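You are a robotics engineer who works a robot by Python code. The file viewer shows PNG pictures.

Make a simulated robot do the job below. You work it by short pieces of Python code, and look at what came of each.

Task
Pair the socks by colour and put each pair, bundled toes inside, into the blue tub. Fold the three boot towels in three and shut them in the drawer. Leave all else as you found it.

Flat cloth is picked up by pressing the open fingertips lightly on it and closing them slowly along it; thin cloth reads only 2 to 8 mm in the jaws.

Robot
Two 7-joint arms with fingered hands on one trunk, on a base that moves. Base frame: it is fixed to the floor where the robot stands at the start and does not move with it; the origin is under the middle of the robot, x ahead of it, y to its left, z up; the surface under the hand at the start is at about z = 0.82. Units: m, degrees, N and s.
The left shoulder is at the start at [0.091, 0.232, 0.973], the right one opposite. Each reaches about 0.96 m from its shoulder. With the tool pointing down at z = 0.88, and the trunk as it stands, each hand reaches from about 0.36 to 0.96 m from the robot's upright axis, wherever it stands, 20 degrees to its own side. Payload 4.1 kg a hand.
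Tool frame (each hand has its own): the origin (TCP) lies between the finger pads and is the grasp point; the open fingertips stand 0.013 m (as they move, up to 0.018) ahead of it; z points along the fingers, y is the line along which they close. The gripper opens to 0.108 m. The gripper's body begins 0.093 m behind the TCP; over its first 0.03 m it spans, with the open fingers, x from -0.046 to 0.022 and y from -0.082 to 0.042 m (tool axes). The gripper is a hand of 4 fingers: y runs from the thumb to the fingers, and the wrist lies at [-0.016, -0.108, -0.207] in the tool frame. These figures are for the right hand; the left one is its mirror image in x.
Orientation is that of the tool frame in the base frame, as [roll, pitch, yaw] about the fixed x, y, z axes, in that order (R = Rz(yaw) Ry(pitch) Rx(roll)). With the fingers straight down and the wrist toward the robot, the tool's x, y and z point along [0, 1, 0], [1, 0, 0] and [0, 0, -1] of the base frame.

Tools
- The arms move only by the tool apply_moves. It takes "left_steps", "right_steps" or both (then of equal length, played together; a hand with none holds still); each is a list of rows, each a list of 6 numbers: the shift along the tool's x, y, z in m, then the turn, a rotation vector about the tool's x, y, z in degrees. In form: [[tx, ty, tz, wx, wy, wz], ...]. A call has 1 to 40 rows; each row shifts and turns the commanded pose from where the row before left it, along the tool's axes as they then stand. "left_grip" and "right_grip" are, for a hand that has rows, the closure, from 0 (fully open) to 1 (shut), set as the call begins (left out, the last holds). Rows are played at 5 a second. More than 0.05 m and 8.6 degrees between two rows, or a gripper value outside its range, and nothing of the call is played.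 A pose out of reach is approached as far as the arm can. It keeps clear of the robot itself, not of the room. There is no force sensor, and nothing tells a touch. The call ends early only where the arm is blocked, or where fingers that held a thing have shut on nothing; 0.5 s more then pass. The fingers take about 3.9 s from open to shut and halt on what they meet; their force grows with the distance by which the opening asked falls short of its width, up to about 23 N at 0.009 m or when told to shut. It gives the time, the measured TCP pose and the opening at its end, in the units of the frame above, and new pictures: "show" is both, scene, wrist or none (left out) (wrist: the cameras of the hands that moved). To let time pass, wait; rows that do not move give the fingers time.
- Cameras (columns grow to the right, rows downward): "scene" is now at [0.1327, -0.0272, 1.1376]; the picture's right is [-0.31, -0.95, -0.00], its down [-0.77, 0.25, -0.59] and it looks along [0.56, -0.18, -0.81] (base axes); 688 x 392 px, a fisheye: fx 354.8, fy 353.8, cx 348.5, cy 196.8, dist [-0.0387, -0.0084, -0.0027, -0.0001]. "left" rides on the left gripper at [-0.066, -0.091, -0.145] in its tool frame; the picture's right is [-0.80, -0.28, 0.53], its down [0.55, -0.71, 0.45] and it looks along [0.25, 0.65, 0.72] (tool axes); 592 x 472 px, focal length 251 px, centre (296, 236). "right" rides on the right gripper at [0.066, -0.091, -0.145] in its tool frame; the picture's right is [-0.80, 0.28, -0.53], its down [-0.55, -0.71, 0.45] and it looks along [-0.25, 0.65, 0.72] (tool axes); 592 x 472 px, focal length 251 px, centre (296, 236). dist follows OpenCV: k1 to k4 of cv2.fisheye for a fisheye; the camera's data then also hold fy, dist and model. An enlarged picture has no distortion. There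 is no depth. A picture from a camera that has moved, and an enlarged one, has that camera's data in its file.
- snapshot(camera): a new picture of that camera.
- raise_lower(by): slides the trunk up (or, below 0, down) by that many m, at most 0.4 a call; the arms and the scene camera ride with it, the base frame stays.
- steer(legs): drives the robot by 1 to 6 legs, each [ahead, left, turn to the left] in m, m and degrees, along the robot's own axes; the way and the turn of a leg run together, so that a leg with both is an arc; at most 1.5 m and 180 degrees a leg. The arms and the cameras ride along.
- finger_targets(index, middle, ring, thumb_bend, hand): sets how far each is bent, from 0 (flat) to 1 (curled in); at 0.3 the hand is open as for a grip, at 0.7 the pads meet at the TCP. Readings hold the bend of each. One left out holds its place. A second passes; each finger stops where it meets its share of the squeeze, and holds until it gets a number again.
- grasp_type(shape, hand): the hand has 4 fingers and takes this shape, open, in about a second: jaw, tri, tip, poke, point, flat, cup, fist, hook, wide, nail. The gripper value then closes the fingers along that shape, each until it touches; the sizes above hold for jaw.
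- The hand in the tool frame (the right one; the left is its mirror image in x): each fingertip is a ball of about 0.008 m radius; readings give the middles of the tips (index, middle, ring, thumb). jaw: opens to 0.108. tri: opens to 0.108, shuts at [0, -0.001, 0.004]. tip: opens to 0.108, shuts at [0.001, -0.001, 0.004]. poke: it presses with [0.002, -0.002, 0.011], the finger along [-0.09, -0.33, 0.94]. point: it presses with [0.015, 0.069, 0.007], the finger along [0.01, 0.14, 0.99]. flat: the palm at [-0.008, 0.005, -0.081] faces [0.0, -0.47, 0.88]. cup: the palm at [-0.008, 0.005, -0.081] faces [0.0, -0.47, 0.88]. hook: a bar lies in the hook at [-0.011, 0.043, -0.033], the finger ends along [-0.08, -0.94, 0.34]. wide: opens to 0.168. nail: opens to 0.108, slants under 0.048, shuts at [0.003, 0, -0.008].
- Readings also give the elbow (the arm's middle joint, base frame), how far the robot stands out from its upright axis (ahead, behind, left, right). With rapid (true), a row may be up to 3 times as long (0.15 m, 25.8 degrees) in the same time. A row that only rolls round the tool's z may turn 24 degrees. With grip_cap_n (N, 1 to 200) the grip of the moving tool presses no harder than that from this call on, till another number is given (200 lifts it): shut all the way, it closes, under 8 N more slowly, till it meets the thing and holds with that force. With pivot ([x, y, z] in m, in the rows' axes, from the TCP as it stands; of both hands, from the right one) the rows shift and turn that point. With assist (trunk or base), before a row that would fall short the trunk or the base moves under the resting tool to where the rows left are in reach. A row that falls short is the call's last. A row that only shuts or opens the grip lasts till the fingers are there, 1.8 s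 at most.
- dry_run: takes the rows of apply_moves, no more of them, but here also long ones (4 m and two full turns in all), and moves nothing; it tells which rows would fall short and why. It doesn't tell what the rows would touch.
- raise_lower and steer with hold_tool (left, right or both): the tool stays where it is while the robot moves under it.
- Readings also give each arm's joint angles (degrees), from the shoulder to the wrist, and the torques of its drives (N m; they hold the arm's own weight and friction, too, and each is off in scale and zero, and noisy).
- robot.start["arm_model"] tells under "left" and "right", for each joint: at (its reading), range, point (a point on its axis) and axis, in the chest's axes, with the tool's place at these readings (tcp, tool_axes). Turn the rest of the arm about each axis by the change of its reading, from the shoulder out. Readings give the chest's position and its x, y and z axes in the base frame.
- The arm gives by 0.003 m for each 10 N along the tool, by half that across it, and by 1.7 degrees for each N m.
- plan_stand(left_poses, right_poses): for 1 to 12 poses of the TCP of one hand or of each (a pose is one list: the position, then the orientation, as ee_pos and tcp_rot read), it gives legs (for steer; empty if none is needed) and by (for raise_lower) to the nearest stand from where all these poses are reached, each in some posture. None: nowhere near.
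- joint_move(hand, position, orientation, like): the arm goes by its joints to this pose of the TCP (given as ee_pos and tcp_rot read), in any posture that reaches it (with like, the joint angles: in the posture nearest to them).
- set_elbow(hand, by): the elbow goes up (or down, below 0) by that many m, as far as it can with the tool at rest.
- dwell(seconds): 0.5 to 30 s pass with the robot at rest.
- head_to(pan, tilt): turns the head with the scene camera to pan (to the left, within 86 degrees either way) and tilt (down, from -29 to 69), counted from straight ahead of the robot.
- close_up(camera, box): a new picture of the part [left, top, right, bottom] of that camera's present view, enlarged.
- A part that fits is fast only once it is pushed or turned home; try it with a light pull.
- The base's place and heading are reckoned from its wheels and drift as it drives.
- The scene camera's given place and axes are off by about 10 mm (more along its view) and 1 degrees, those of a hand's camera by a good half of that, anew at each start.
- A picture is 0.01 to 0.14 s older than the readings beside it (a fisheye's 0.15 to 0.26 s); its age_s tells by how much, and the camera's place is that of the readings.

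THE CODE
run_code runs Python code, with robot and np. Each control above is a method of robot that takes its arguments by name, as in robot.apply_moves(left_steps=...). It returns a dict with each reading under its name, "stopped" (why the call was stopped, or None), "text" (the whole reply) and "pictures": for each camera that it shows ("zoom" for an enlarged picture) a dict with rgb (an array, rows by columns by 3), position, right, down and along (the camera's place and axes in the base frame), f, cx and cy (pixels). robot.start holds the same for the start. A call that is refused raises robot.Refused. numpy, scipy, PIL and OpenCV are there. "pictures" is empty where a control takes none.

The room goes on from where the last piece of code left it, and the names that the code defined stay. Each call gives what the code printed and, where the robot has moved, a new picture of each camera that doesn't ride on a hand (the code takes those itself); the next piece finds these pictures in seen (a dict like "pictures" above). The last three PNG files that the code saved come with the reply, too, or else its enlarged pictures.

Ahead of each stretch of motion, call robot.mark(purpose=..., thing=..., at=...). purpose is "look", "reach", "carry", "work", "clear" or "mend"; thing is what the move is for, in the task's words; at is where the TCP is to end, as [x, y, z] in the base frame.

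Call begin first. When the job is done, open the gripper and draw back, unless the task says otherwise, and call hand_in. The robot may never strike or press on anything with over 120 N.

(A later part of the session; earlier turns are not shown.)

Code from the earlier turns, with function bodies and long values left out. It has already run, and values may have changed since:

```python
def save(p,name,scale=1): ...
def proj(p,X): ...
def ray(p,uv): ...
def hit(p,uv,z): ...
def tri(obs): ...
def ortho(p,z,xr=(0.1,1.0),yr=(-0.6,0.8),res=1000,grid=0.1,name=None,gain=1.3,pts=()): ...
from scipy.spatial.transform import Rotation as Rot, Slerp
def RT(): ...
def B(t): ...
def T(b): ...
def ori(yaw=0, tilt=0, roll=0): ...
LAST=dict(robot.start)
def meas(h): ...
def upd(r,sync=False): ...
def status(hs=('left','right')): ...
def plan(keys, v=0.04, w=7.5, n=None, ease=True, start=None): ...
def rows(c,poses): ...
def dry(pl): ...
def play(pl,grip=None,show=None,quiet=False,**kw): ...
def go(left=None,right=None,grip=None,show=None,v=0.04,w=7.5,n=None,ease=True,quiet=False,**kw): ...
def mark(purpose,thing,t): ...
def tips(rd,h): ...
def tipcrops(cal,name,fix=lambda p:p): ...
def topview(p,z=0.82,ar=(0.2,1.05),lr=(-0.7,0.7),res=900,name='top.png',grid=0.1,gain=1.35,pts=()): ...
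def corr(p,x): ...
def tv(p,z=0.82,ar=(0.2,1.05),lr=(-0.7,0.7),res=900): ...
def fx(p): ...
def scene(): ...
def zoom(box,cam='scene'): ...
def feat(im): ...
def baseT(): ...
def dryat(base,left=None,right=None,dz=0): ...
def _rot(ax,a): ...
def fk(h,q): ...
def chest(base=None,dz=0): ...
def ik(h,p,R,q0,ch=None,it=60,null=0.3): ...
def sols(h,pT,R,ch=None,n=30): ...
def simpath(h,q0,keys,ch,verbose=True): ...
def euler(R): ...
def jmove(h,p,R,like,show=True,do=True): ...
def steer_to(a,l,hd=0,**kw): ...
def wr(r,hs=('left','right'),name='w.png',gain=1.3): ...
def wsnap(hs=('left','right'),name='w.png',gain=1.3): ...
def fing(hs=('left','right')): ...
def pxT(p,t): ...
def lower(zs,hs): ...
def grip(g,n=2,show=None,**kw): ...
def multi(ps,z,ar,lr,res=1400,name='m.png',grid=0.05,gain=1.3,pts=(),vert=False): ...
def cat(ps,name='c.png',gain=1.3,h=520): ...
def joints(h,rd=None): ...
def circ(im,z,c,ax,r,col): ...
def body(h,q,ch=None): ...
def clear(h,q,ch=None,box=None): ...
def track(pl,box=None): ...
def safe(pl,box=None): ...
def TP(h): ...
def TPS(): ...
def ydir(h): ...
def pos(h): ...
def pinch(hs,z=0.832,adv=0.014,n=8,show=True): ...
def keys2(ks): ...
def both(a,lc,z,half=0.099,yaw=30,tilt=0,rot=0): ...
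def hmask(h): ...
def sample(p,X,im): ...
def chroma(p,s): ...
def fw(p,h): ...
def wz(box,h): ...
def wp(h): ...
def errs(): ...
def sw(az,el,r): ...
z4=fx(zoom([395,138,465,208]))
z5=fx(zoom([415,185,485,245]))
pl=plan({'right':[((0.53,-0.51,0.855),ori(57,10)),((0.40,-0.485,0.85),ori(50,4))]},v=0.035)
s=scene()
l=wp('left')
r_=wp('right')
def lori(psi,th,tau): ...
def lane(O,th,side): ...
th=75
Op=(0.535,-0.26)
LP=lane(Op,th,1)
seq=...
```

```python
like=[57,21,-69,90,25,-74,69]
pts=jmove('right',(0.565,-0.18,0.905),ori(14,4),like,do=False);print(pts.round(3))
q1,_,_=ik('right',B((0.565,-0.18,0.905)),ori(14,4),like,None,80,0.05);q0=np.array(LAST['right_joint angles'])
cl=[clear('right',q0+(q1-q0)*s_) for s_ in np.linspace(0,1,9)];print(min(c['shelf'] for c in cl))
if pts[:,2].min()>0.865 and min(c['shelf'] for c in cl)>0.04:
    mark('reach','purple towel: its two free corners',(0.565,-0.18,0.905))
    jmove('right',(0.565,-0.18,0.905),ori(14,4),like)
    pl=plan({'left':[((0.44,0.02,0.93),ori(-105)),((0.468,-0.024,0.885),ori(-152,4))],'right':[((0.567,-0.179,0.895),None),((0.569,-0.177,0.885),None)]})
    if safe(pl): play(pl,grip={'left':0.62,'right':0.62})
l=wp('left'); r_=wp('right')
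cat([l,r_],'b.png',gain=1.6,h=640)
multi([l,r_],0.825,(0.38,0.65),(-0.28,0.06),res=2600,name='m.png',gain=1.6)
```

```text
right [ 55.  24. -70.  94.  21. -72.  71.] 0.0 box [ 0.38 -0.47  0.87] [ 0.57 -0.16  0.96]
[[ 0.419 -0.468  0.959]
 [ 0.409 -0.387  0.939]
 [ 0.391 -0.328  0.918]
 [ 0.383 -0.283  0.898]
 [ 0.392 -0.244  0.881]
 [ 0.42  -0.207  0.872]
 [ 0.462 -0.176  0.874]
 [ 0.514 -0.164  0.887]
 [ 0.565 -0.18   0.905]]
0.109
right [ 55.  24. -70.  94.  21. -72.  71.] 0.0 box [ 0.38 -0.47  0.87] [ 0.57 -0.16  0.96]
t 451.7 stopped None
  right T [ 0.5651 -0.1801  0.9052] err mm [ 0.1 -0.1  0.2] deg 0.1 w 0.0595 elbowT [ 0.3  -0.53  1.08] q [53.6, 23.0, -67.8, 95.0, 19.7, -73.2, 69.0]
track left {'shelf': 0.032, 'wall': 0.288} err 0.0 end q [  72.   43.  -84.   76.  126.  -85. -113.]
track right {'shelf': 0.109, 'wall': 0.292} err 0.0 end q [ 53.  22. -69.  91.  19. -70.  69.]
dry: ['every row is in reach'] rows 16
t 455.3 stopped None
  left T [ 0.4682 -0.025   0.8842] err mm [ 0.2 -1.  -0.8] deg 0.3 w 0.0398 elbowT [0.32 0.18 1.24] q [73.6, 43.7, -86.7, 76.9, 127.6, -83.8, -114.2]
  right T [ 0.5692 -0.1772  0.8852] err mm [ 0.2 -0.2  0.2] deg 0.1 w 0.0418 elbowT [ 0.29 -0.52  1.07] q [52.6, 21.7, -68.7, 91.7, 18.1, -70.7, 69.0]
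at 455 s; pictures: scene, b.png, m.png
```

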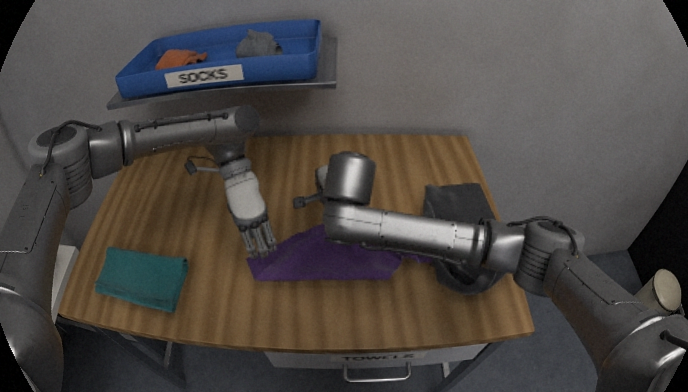

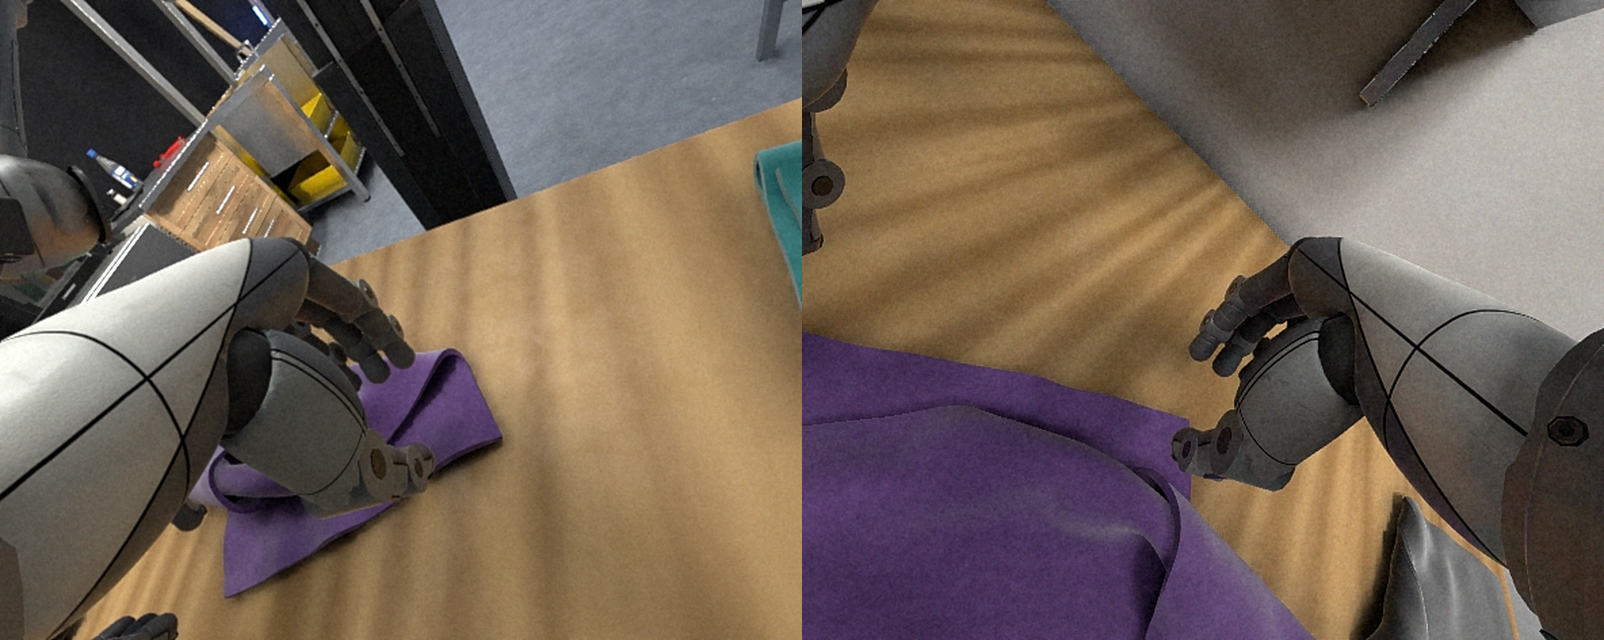

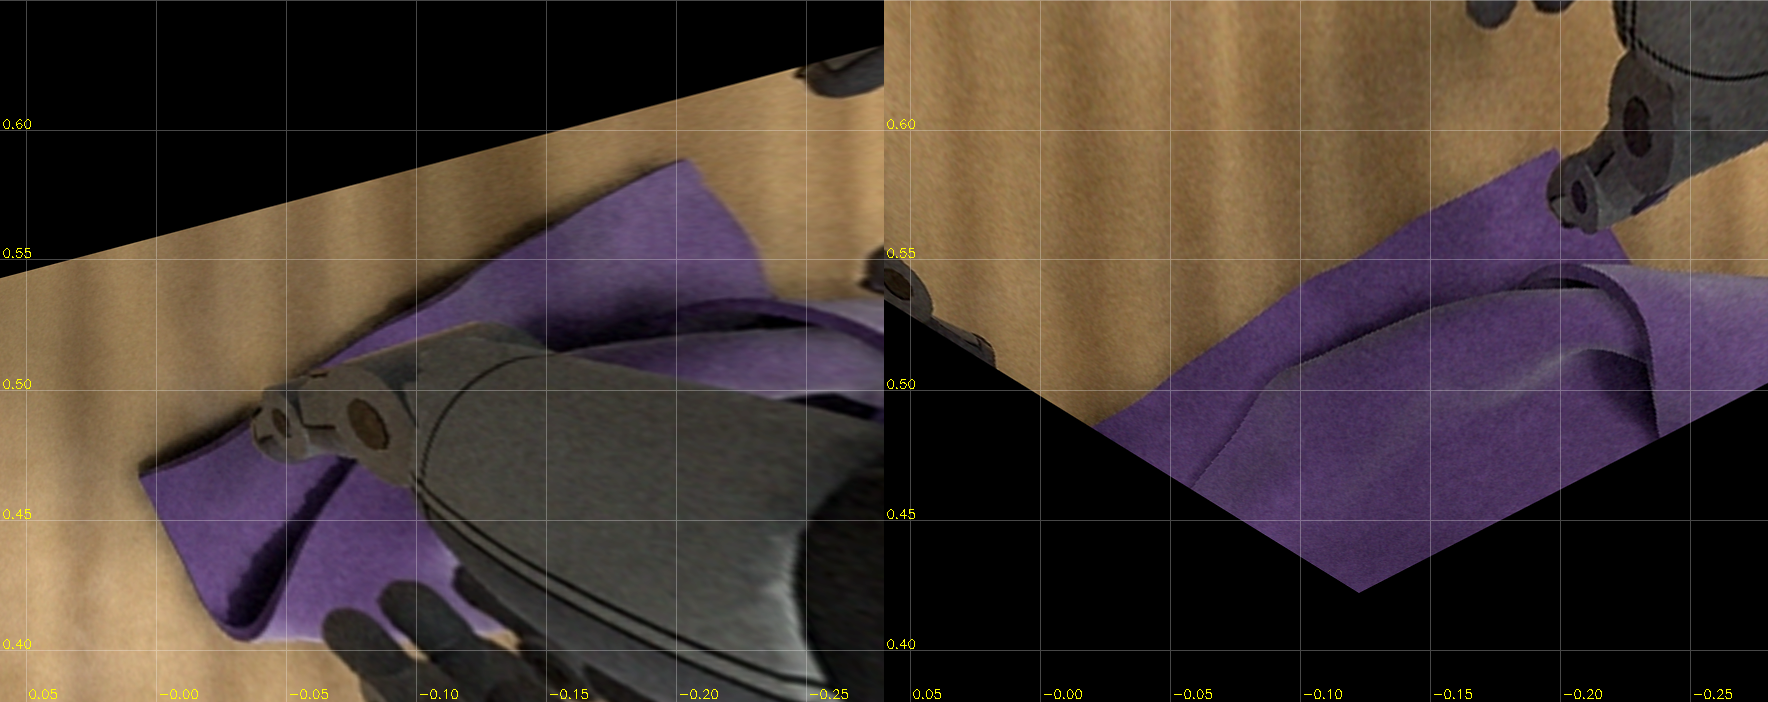

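```python
mark('reach','purple towel: pinch its two free corners',(0.5757,-0.1834,0.832))
go(left=[((0.462,-0.0155,0.856),ori(-157,4)),((0.462,-0.0155,0.843),ori(-157,4))],right=[((0.5757,-0.1834,0.856),ori(20,2)),((0.5757,-0.1834,0.843),ori(20,2))],grip={'left':0.64,'right':0.67},v=0.016,quiet=True)
pinch(['left','right'],z=0.8315,adv={'left':0.013,'right':-0.010})
l=wz([230,200,450,400],'left'); r_=wz([150,200,370,400],'right')
cat([l,r_],'b.png',gain=1.8,h=700)
```

```text
left press err [ 0.2 -0.9  3.3]
right press err [-0.2 -0.9  4. ]
t 459.3 stopped None
  left T [ 0.4509 -0.0217  0.8354] err mm [ 0.8 -1.1  3.9] deg 0.3 w 0.0 elbowT [0.32 0.17 1.21] q [70.0, 41.2, -88.3, 75.8, 123.8, -82.6, -119.1]
  right T [ 0.5666 -0.1872  0.8357] err mm [ 0.3 -0.4  4.2] deg 0.1 w 0.0 elbowT [ 0.28 -0.53  1.06] q [50.2, 22.0, -70.4, 86.7, 19.9, -61.8, 62.7]
  left w 0.0 bend [0.7, 0.71, 0.72, 0.7] tipz [0.8308 0.831  0.835  0.829 ] tool [[-0.0093, 0.0023, 0.0047], [0.009, 0.0027, 0.0046], [0.028, -0.0005, 0.0005], [-0.0001, -0.0172, 0.0053]]
  right w 0.0 bend [0.71, 0.71, 0.72, 0.67] tipz [0.8318 0.8306 0.8354 0.8329] tool [[0.0079, 0.0028, 0.004], [-0.0088, 0.004, 0.0053], [-0.027, 0.0003, 0.0003], [0.0001, -0.0126, 0.0023]]
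at 460 s; pictures: scene, b.png
```

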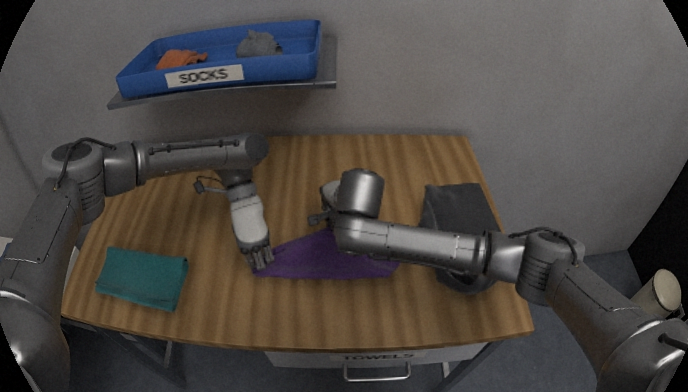

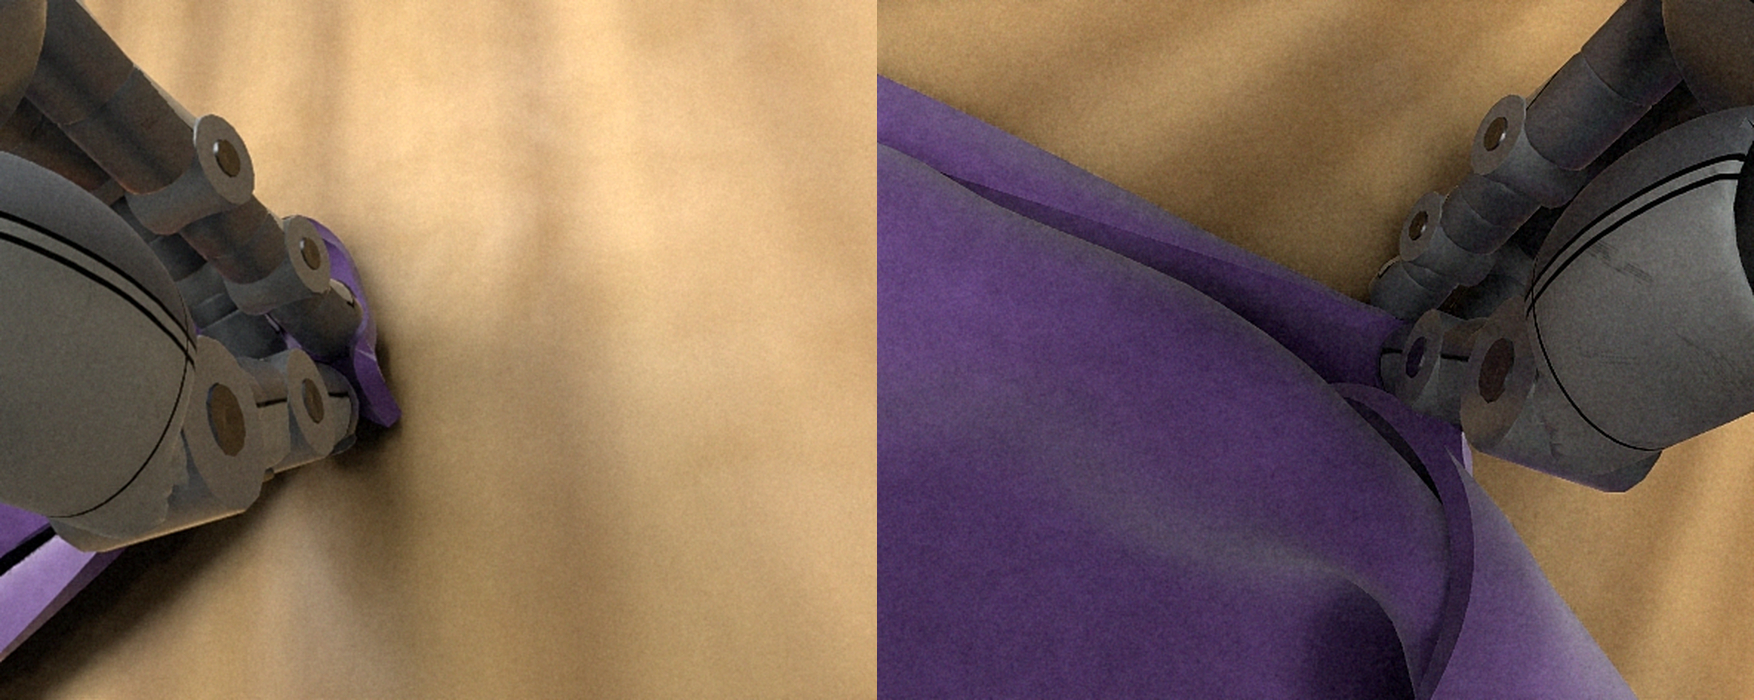

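```python
mark('carry','purple towel: lift it by its free corners',(0.565,-0.187,0.88))
go(left=[(pos('left')+[0,0,0.045],None)],right=[(pos('right')+[0,0,0.045],None)],v=0.02,quiet=True);fing()
l=wz([200,180,480,420],'left'); r_=wz([130,180,410,420],'right')
cat([l,r_],'b.png',gain=1.8,h=700)
```

```text
left w 0.0 bend [0.71, 0.7, 0.72, 0.7] tipz [0.873  0.8714 0.8758 0.873 ] tool [[-0.0094, -0.0006, 0.0033], [0.0109, 0.0056, 0.0053], [0.028, -0.0005, 0.0005], [-0.0004, -0.0073, 0.0028]]
  right w 0.0 bend [0.7, 0.71, 0.72, 0.69] tipz [0.8726 0.8712 0.8764 0.8728] tool [[0.01, 0.0013, 0.0041], [-0.0099, 0.0042, 0.0056], [-0.027, 0.0003, 0.0003], [0.0003, -0.0101, 0.0035]]
at 461 s; pictures: scene, b.png
```

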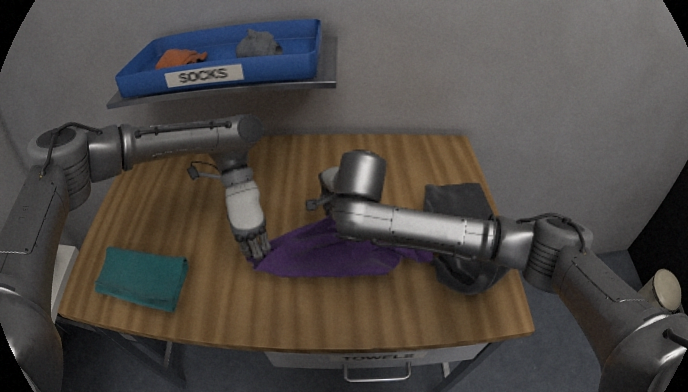

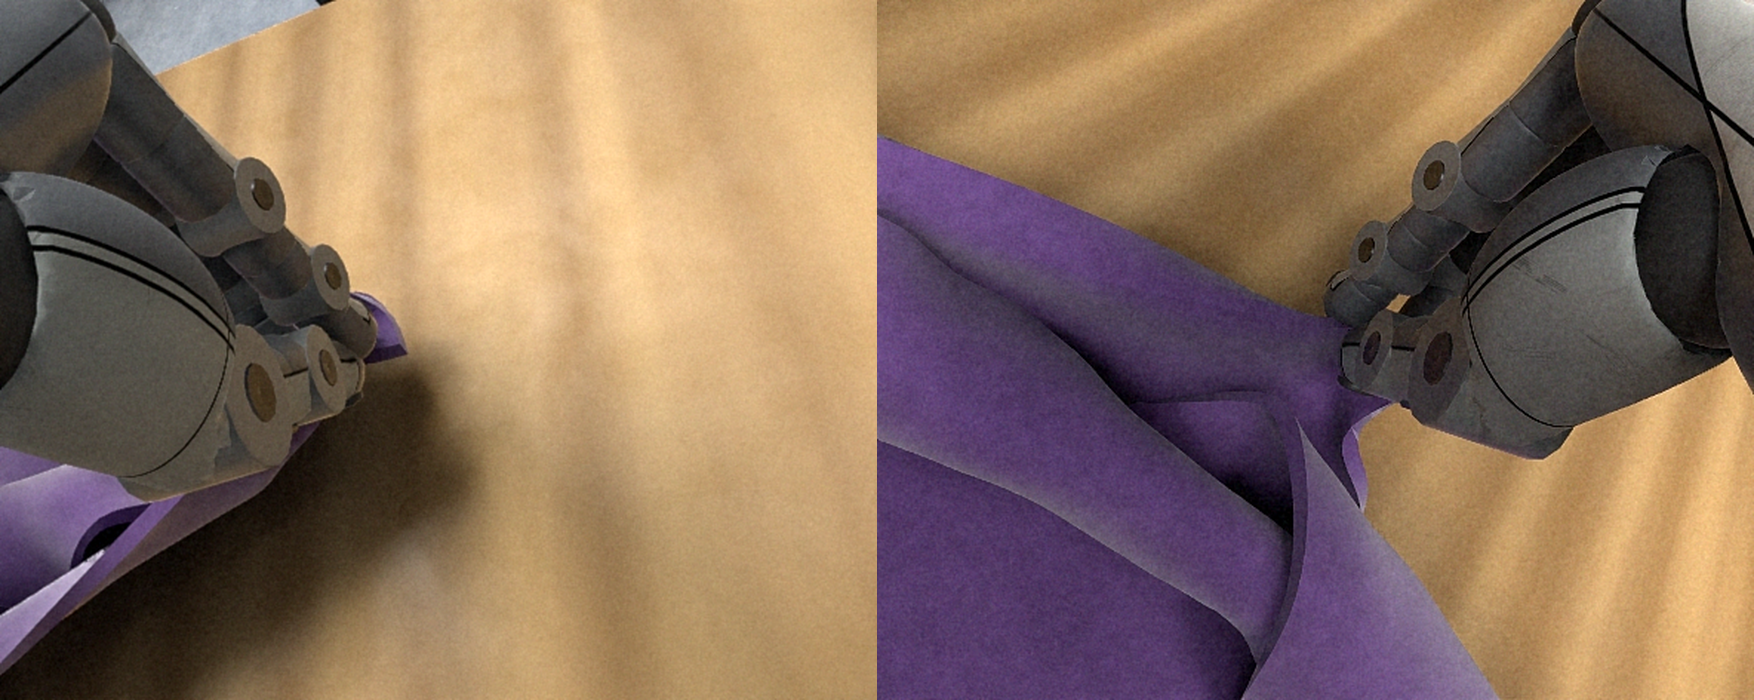

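```python
def pair(mid,ang,half,psiL,psiR,th=75,tau=0):
    d=np.array([np.cos(np.radians(ang)),np.sin(np.radians(ang)),0])*half
    return (np.array(mid)+d,lori(psiL,th,tau)),(np.array(mid)-d,lori(psiR,th,tau))
def lp(s_,z,tau=0,dc=0): return (LP(s_,0.220+dc,z),lori(-100,75,tau)),(LP(s_,0.022+dc,z),lori(58,75,tau))
ks=[pair((0.475,-0.11,0.98),140,0.099,-135,33),pair((0.465,-0.11,1.13),158,0.099,-110,50),lp(0.12,1.225,0,-0.012),lp(0.06,1.245),lp(0.0,1.24)]
pl=plan(keys2(ks),v=0.035)
mark('carry','purple towel: let it hang over its lane',LP(0,0.12,1.24))
if safe(pl): play(pl)
r=robot.dwell(seconds=0.6);upd(r)
s=scene();l=wp('left'); r_=wp('right')
cat([l,r_],'b.png',gain=1.6,h=640);cat([fx(zoom([250,90,500,340]))],'a.png',gain=1.7,h=800)
```

```text
track left {'shelf': 0.059, 'wall': 0.316} err 0.0 end q [110.  63. -78. 129. 129. -48. -18.]
track right {'shelf': 0.048, 'wall': 0.296} err 0.0 end q [ 80.  49. -47. 111.  85. -76.  21.]
dry: ['every row is in reach'] rows 16
t 465.0 stopped None
  left T [ 0.323  -0.2042  1.24  ] err mm [ 0.5 -1.1  0. ] deg 0.3 w 0.0 elbowT [0.23 0.22 1.5 ] q [115.5, 63.6, -83.8, 129.1, 133.1, -45.2, -20.9]
  right T [ 0.5144 -0.2548  1.24  ] err mm [ 0.7 -0.5  0. ] deg 0.1 w 0.0 elbowT [ 0.33 -0.63  1.3 ] q [78.9, 47.4, -45.4, 111.0, 84.4, -78.4, 21.6]
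at 468 s; pictures: scene, b.png, a.png
```

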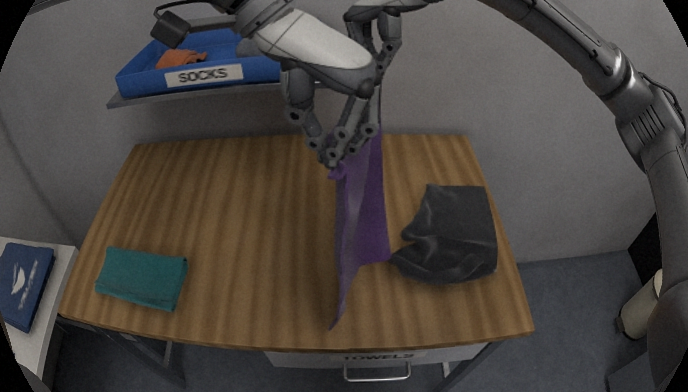

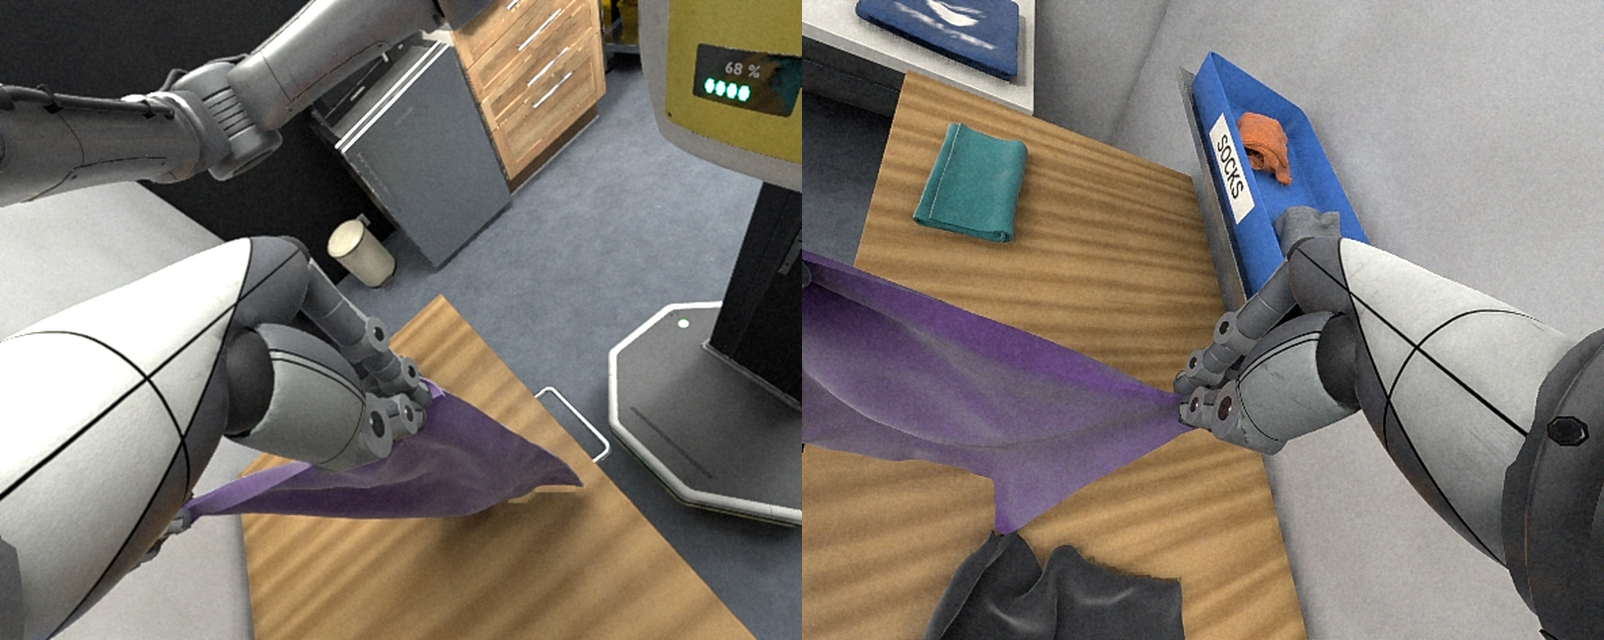

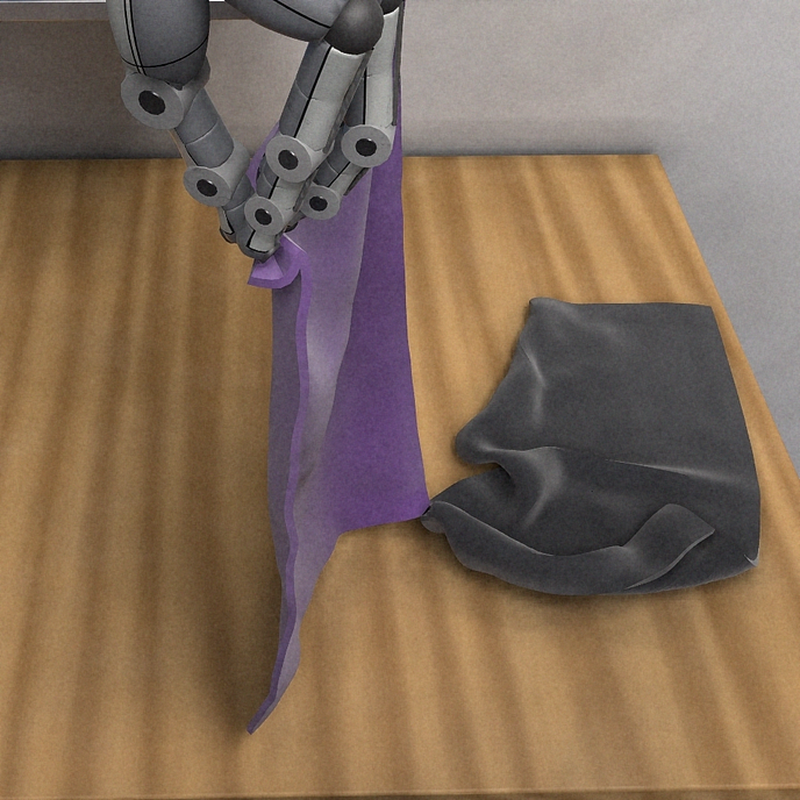

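```python
k=472/640
zz=fx(zoom([250,90,500,340]));kz=688/800
for nm,o in(('link',[(zz,(428*kz,512*kz)),(r_,((1003-802)*k,534*k))]),('C1',[(zz,(250*kz,733*kz)),(l,(582*k,485*k))])):
    X,e=tri(o);print(nm,T(X),e)
multi([s],0.825,(0.25,0.85),(-0.65,0.0),res=1500,name='m.png',gain=1.7)
```

```text
link [ 0.4613 -0.3132  0.84  ] [array([0.7, 0.2]), array([ 0.1, -0.4])]
C1 [ 0.2995 -0.1835  0.8313] [array([-1. ,  0.6]), array([-0.5, -0.3])]
at 468 s; pictures: m.png
```

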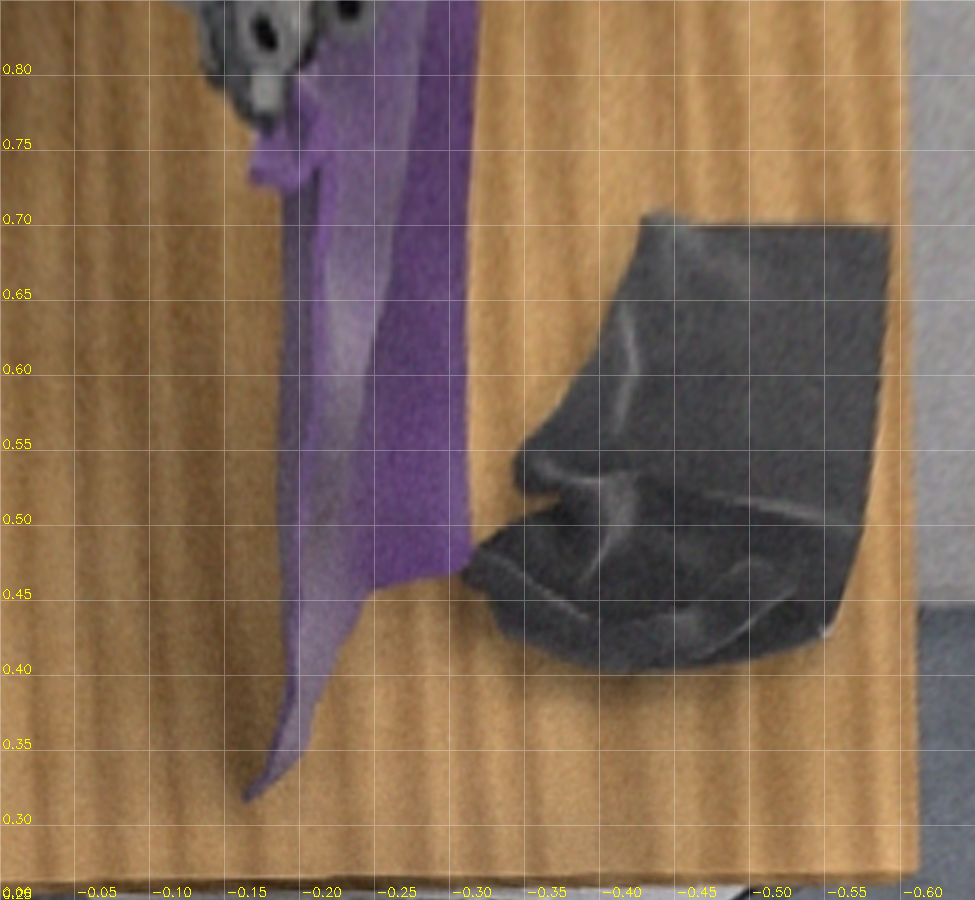

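```python
def lp(s_,z,tau=0,dc=0,c0=0.022,c1=0.220): return (LP(s_,c1+dc,z),lori(-100,75,tau)),(LP(s_,c0+dc,z),lori(58,75,tau))
ks=[pair((0.51,-0.25,1.265),168,0.099,-92,55),pair((0.61,-0.265,1.27),170,0.099,-85,50)]
pl=plan(keys2(ks),v=0.035)
mark('carry','purple towel: draw its joined corner out',(0.707,-0.282,1.27))
if safe(pl): play(pl)
s=scene();l=wp('left'); r_=wp('right')
zz=fx(zoom([250,90,500,340]))
cat([l,r_],'b.png',gain=1.6,h=640);cat([zz],'a.png',gain=1.7,h=800)
```

```text
track left {'shelf': 0.156, 'wall': 0.357} err 0.0 end q [111.  47. -83.  92. 129. -56. -22.]
track right {'shelf': 0.082, 'wall': 0.154} err 0.0 end q [ 92.  32. -49.  57.  86. -77.  -6.]
dry: ['every row is in reach'] rows 7
t 470.0 stopped None
  left T [ 0.5127 -0.2489  1.2704] err mm [ 0.2 -1.1  0.4] deg 0.1 w 0.0 elbowT [0.3  0.12 1.49] q [113.0, 47.2, -85.4, 92.3, 131.7, -54.4, -23.5]
  right T [ 0.7082 -0.2831  1.2701] err mm [ 0.7 -0.9  0.1] deg 0.1 w 0.0 elbowT [ 0.36 -0.52  1.35] q [91.4, 32.7, -48.6, 58.9, 84.9, -77.5, -5.2]
at 472 s; pictures: scene, b.png, a.png
```

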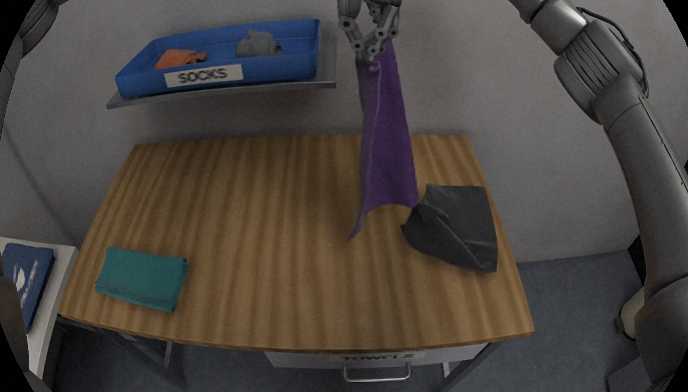

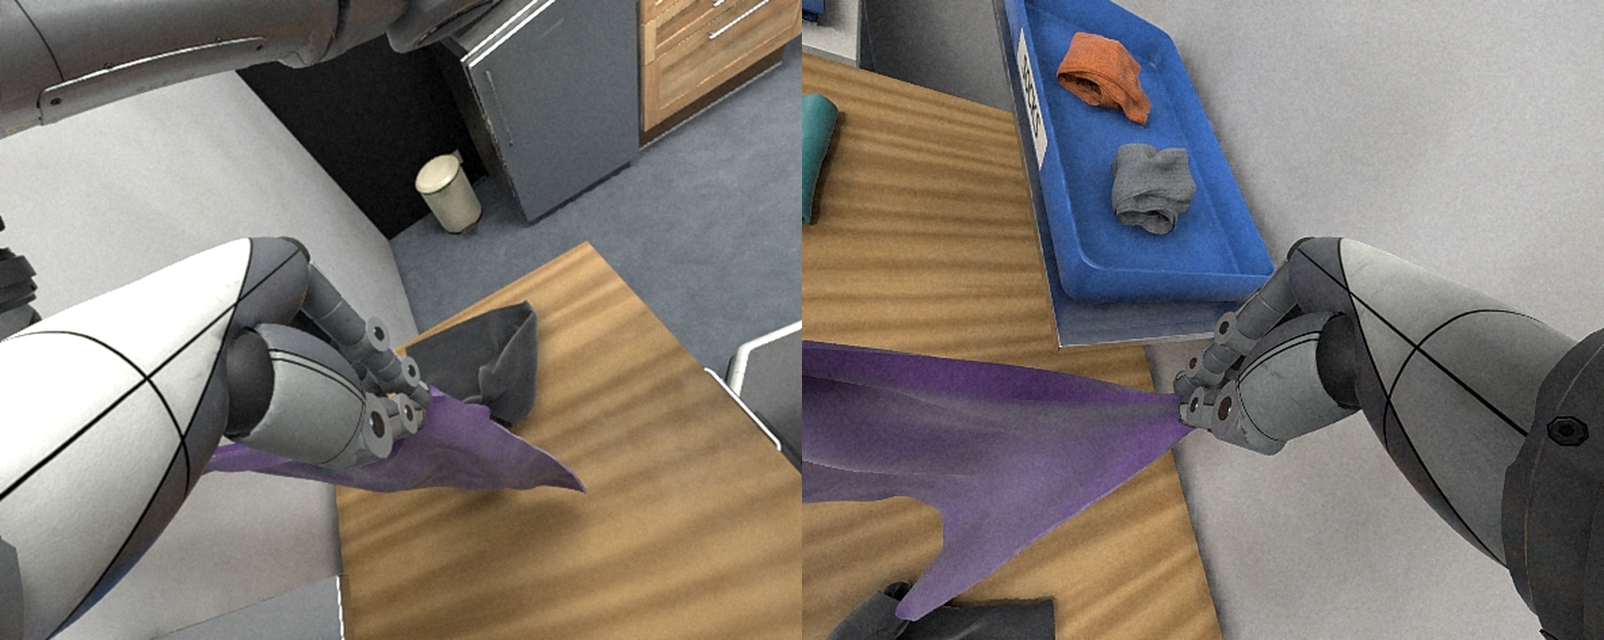

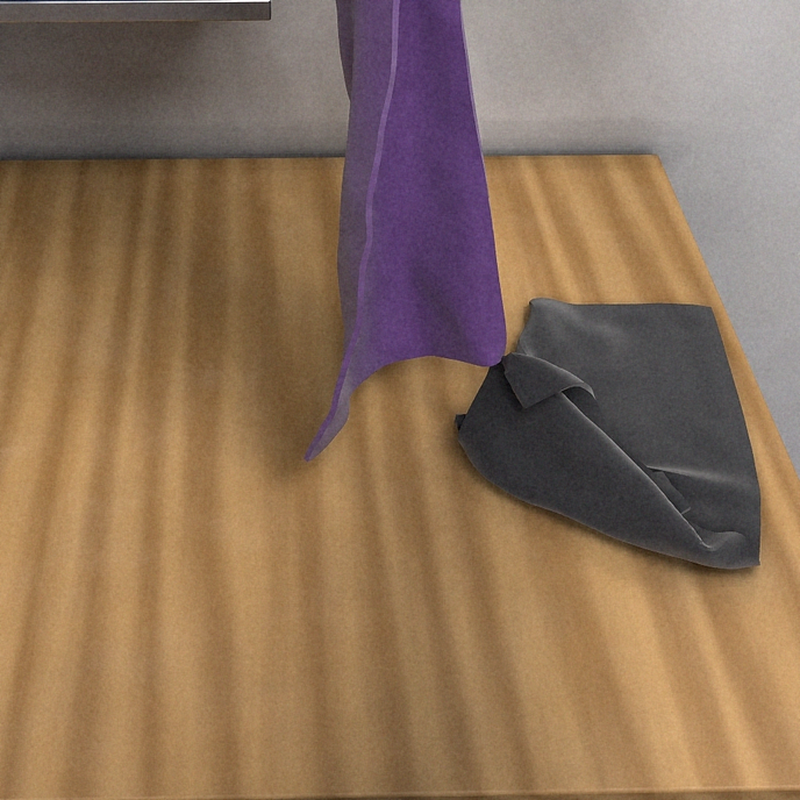

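```python
ks=[lp(-0.06,1.255,0,-0.05),lp(-0.06,1.235,0,-0.01),lp(-0.04,1.205,0,-0.008),lp(0.085,1.11),lp(0.26,0.915)]
pl=plan(keys2(ks),v=0.035)
mark('work','purple towel: lay it out flat',LP(0.395,0.12,0.915))
ok=safe(pl)
if ok: play(pl)
s=scene();l=wp('left'); r_=wp('right')
cat([l,r_],'b.png',gain=1.6,h=640)
multi([s,l],0.825,(0.25,0.75),(-0.5,0.15),res=1400,name='m.png',gain=1.7)
```

```text
track left {'shelf': 0.173, 'wall': 0.375} err 0.0 end q [ 71.  75. -92. 114. 122. -43. -70.]
track right {'shelf': 0.051, 'wall': 0.173} err 0.0 end q [ 70.   4. -69.  62.  58. -49.  15.]
dry: ['every row is in reach'] rows 21
t 476.4 stopped None
  left T [0.3903 0.0478 0.9146] err mm [ 0.5 -0.3 -0.4] deg 0.2 w 0.0 elbowT [0.2  0.32 1.32] q [75.8, 74.5, -97.5, 114.2, 124.9, -40.5, -71.3]
  right T [ 0.5813 -0.0029  0.9142] err mm [ 0.2  0.3 -0.8] deg 0.4 w 0.0 elbowT [ 0.33 -0.38  1.15] q [69.8, 4.3, -68.3, 63.0, 56.6, -50.6, 15.1]
at 477 s; pictures: scene, b.png, m.png
```

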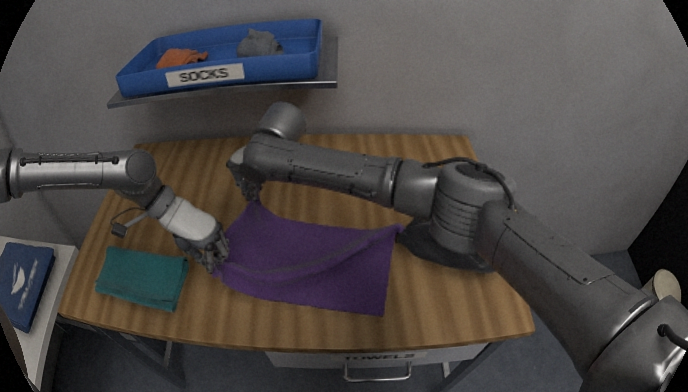

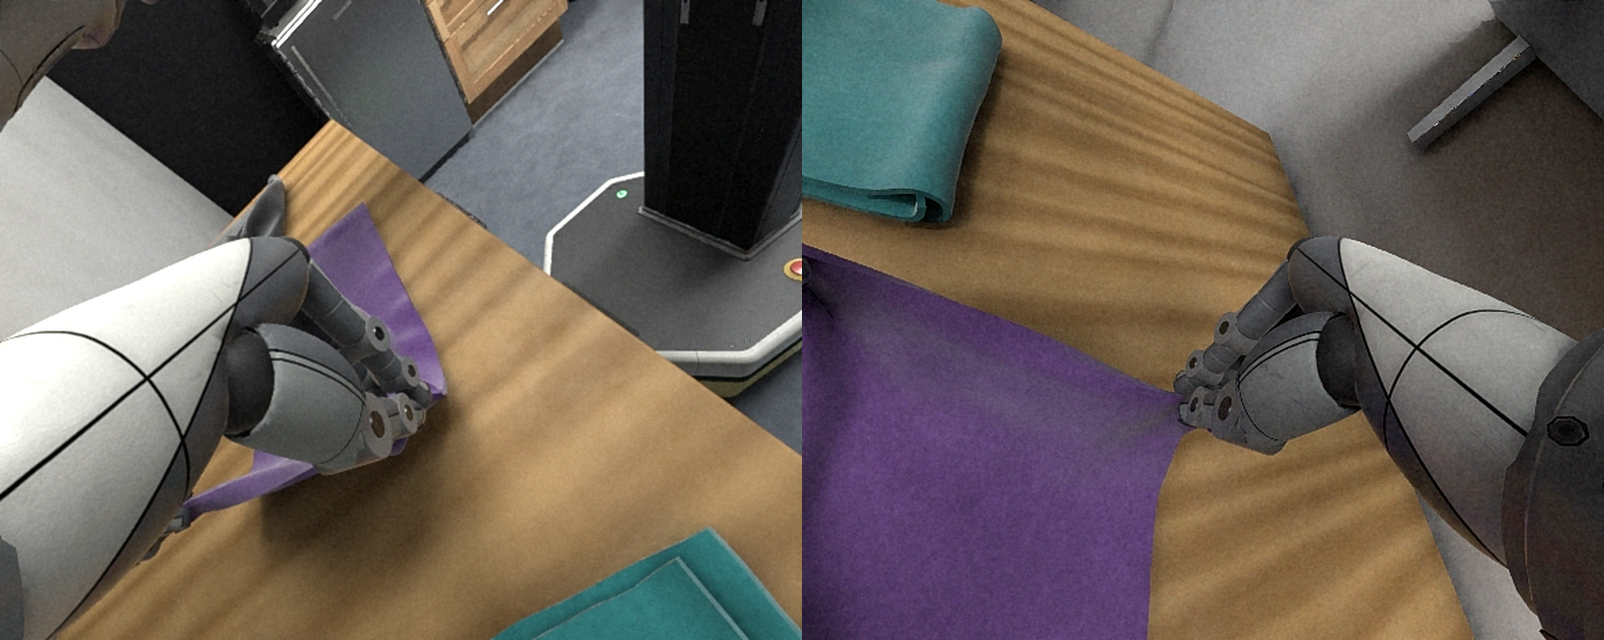

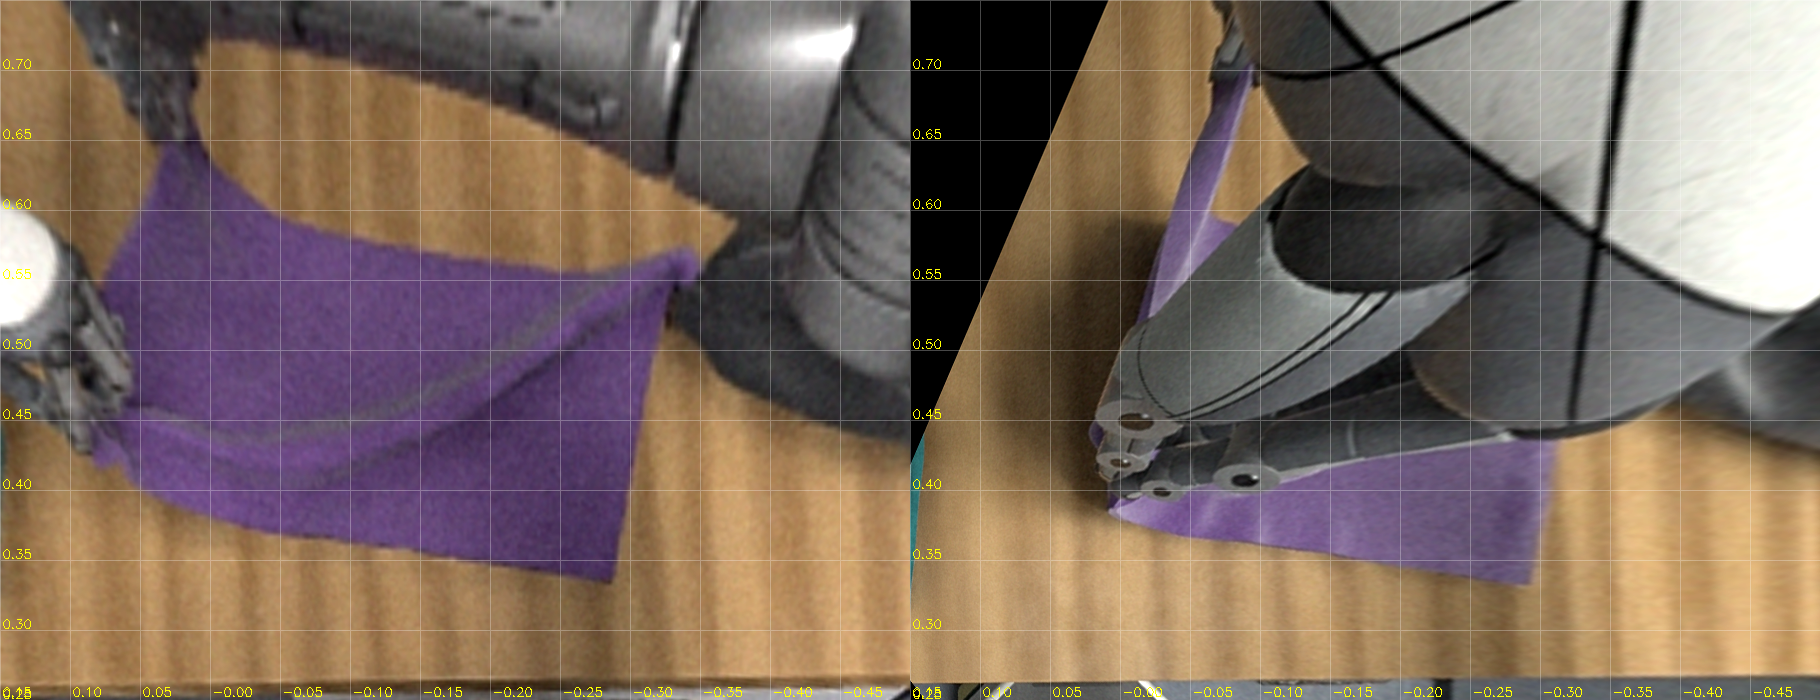

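```python
ks=[pair((0.486,0.022,0.895),173,0.0995,-94,58,81)]
play(plan(keys2(ks),v=0.02),quiet=True)
b,hd=baseT()
mark('work','purple towel: draw it flat and clear of the grey',(0.50,0.135,0.895))
steer_to(b[0]+0.014,b[1]+0.114,hd)
status()
s=scene();l=wp('left'); r_=wp('right')
cat([l,r_],'b.png',gain=1.6,h=640)
multi([s],0.825,(0.25,0.75),(-0.6,0.25),res=1900,name='m.png',gain=1.7)
```

```text
base (array([-0.0957, -0.1085,  0.    ]), np.float64(0.1999999999999993)) None
t 484.5 stopped None
  left T [0.3997 0.1502 0.8943] err mm [0. 0. 0.] deg 0.0 w 0.0 elbowT [0.22 0.43 1.32] q [76.5, 73.0, -102.4, 116.4, 120.3, -31.7, -63.7]
  right T [0.5971 0.1264 0.8945] err mm [0. 0. 0.] deg 0.0 w 0.0 elbowT [ 0.34 -0.24  1.14] q [69.9, 0.6, -69.0, 56.3, 57.5, -47.8, 12.4]
at 484 s; pictures: scene, b.png, m.png
```

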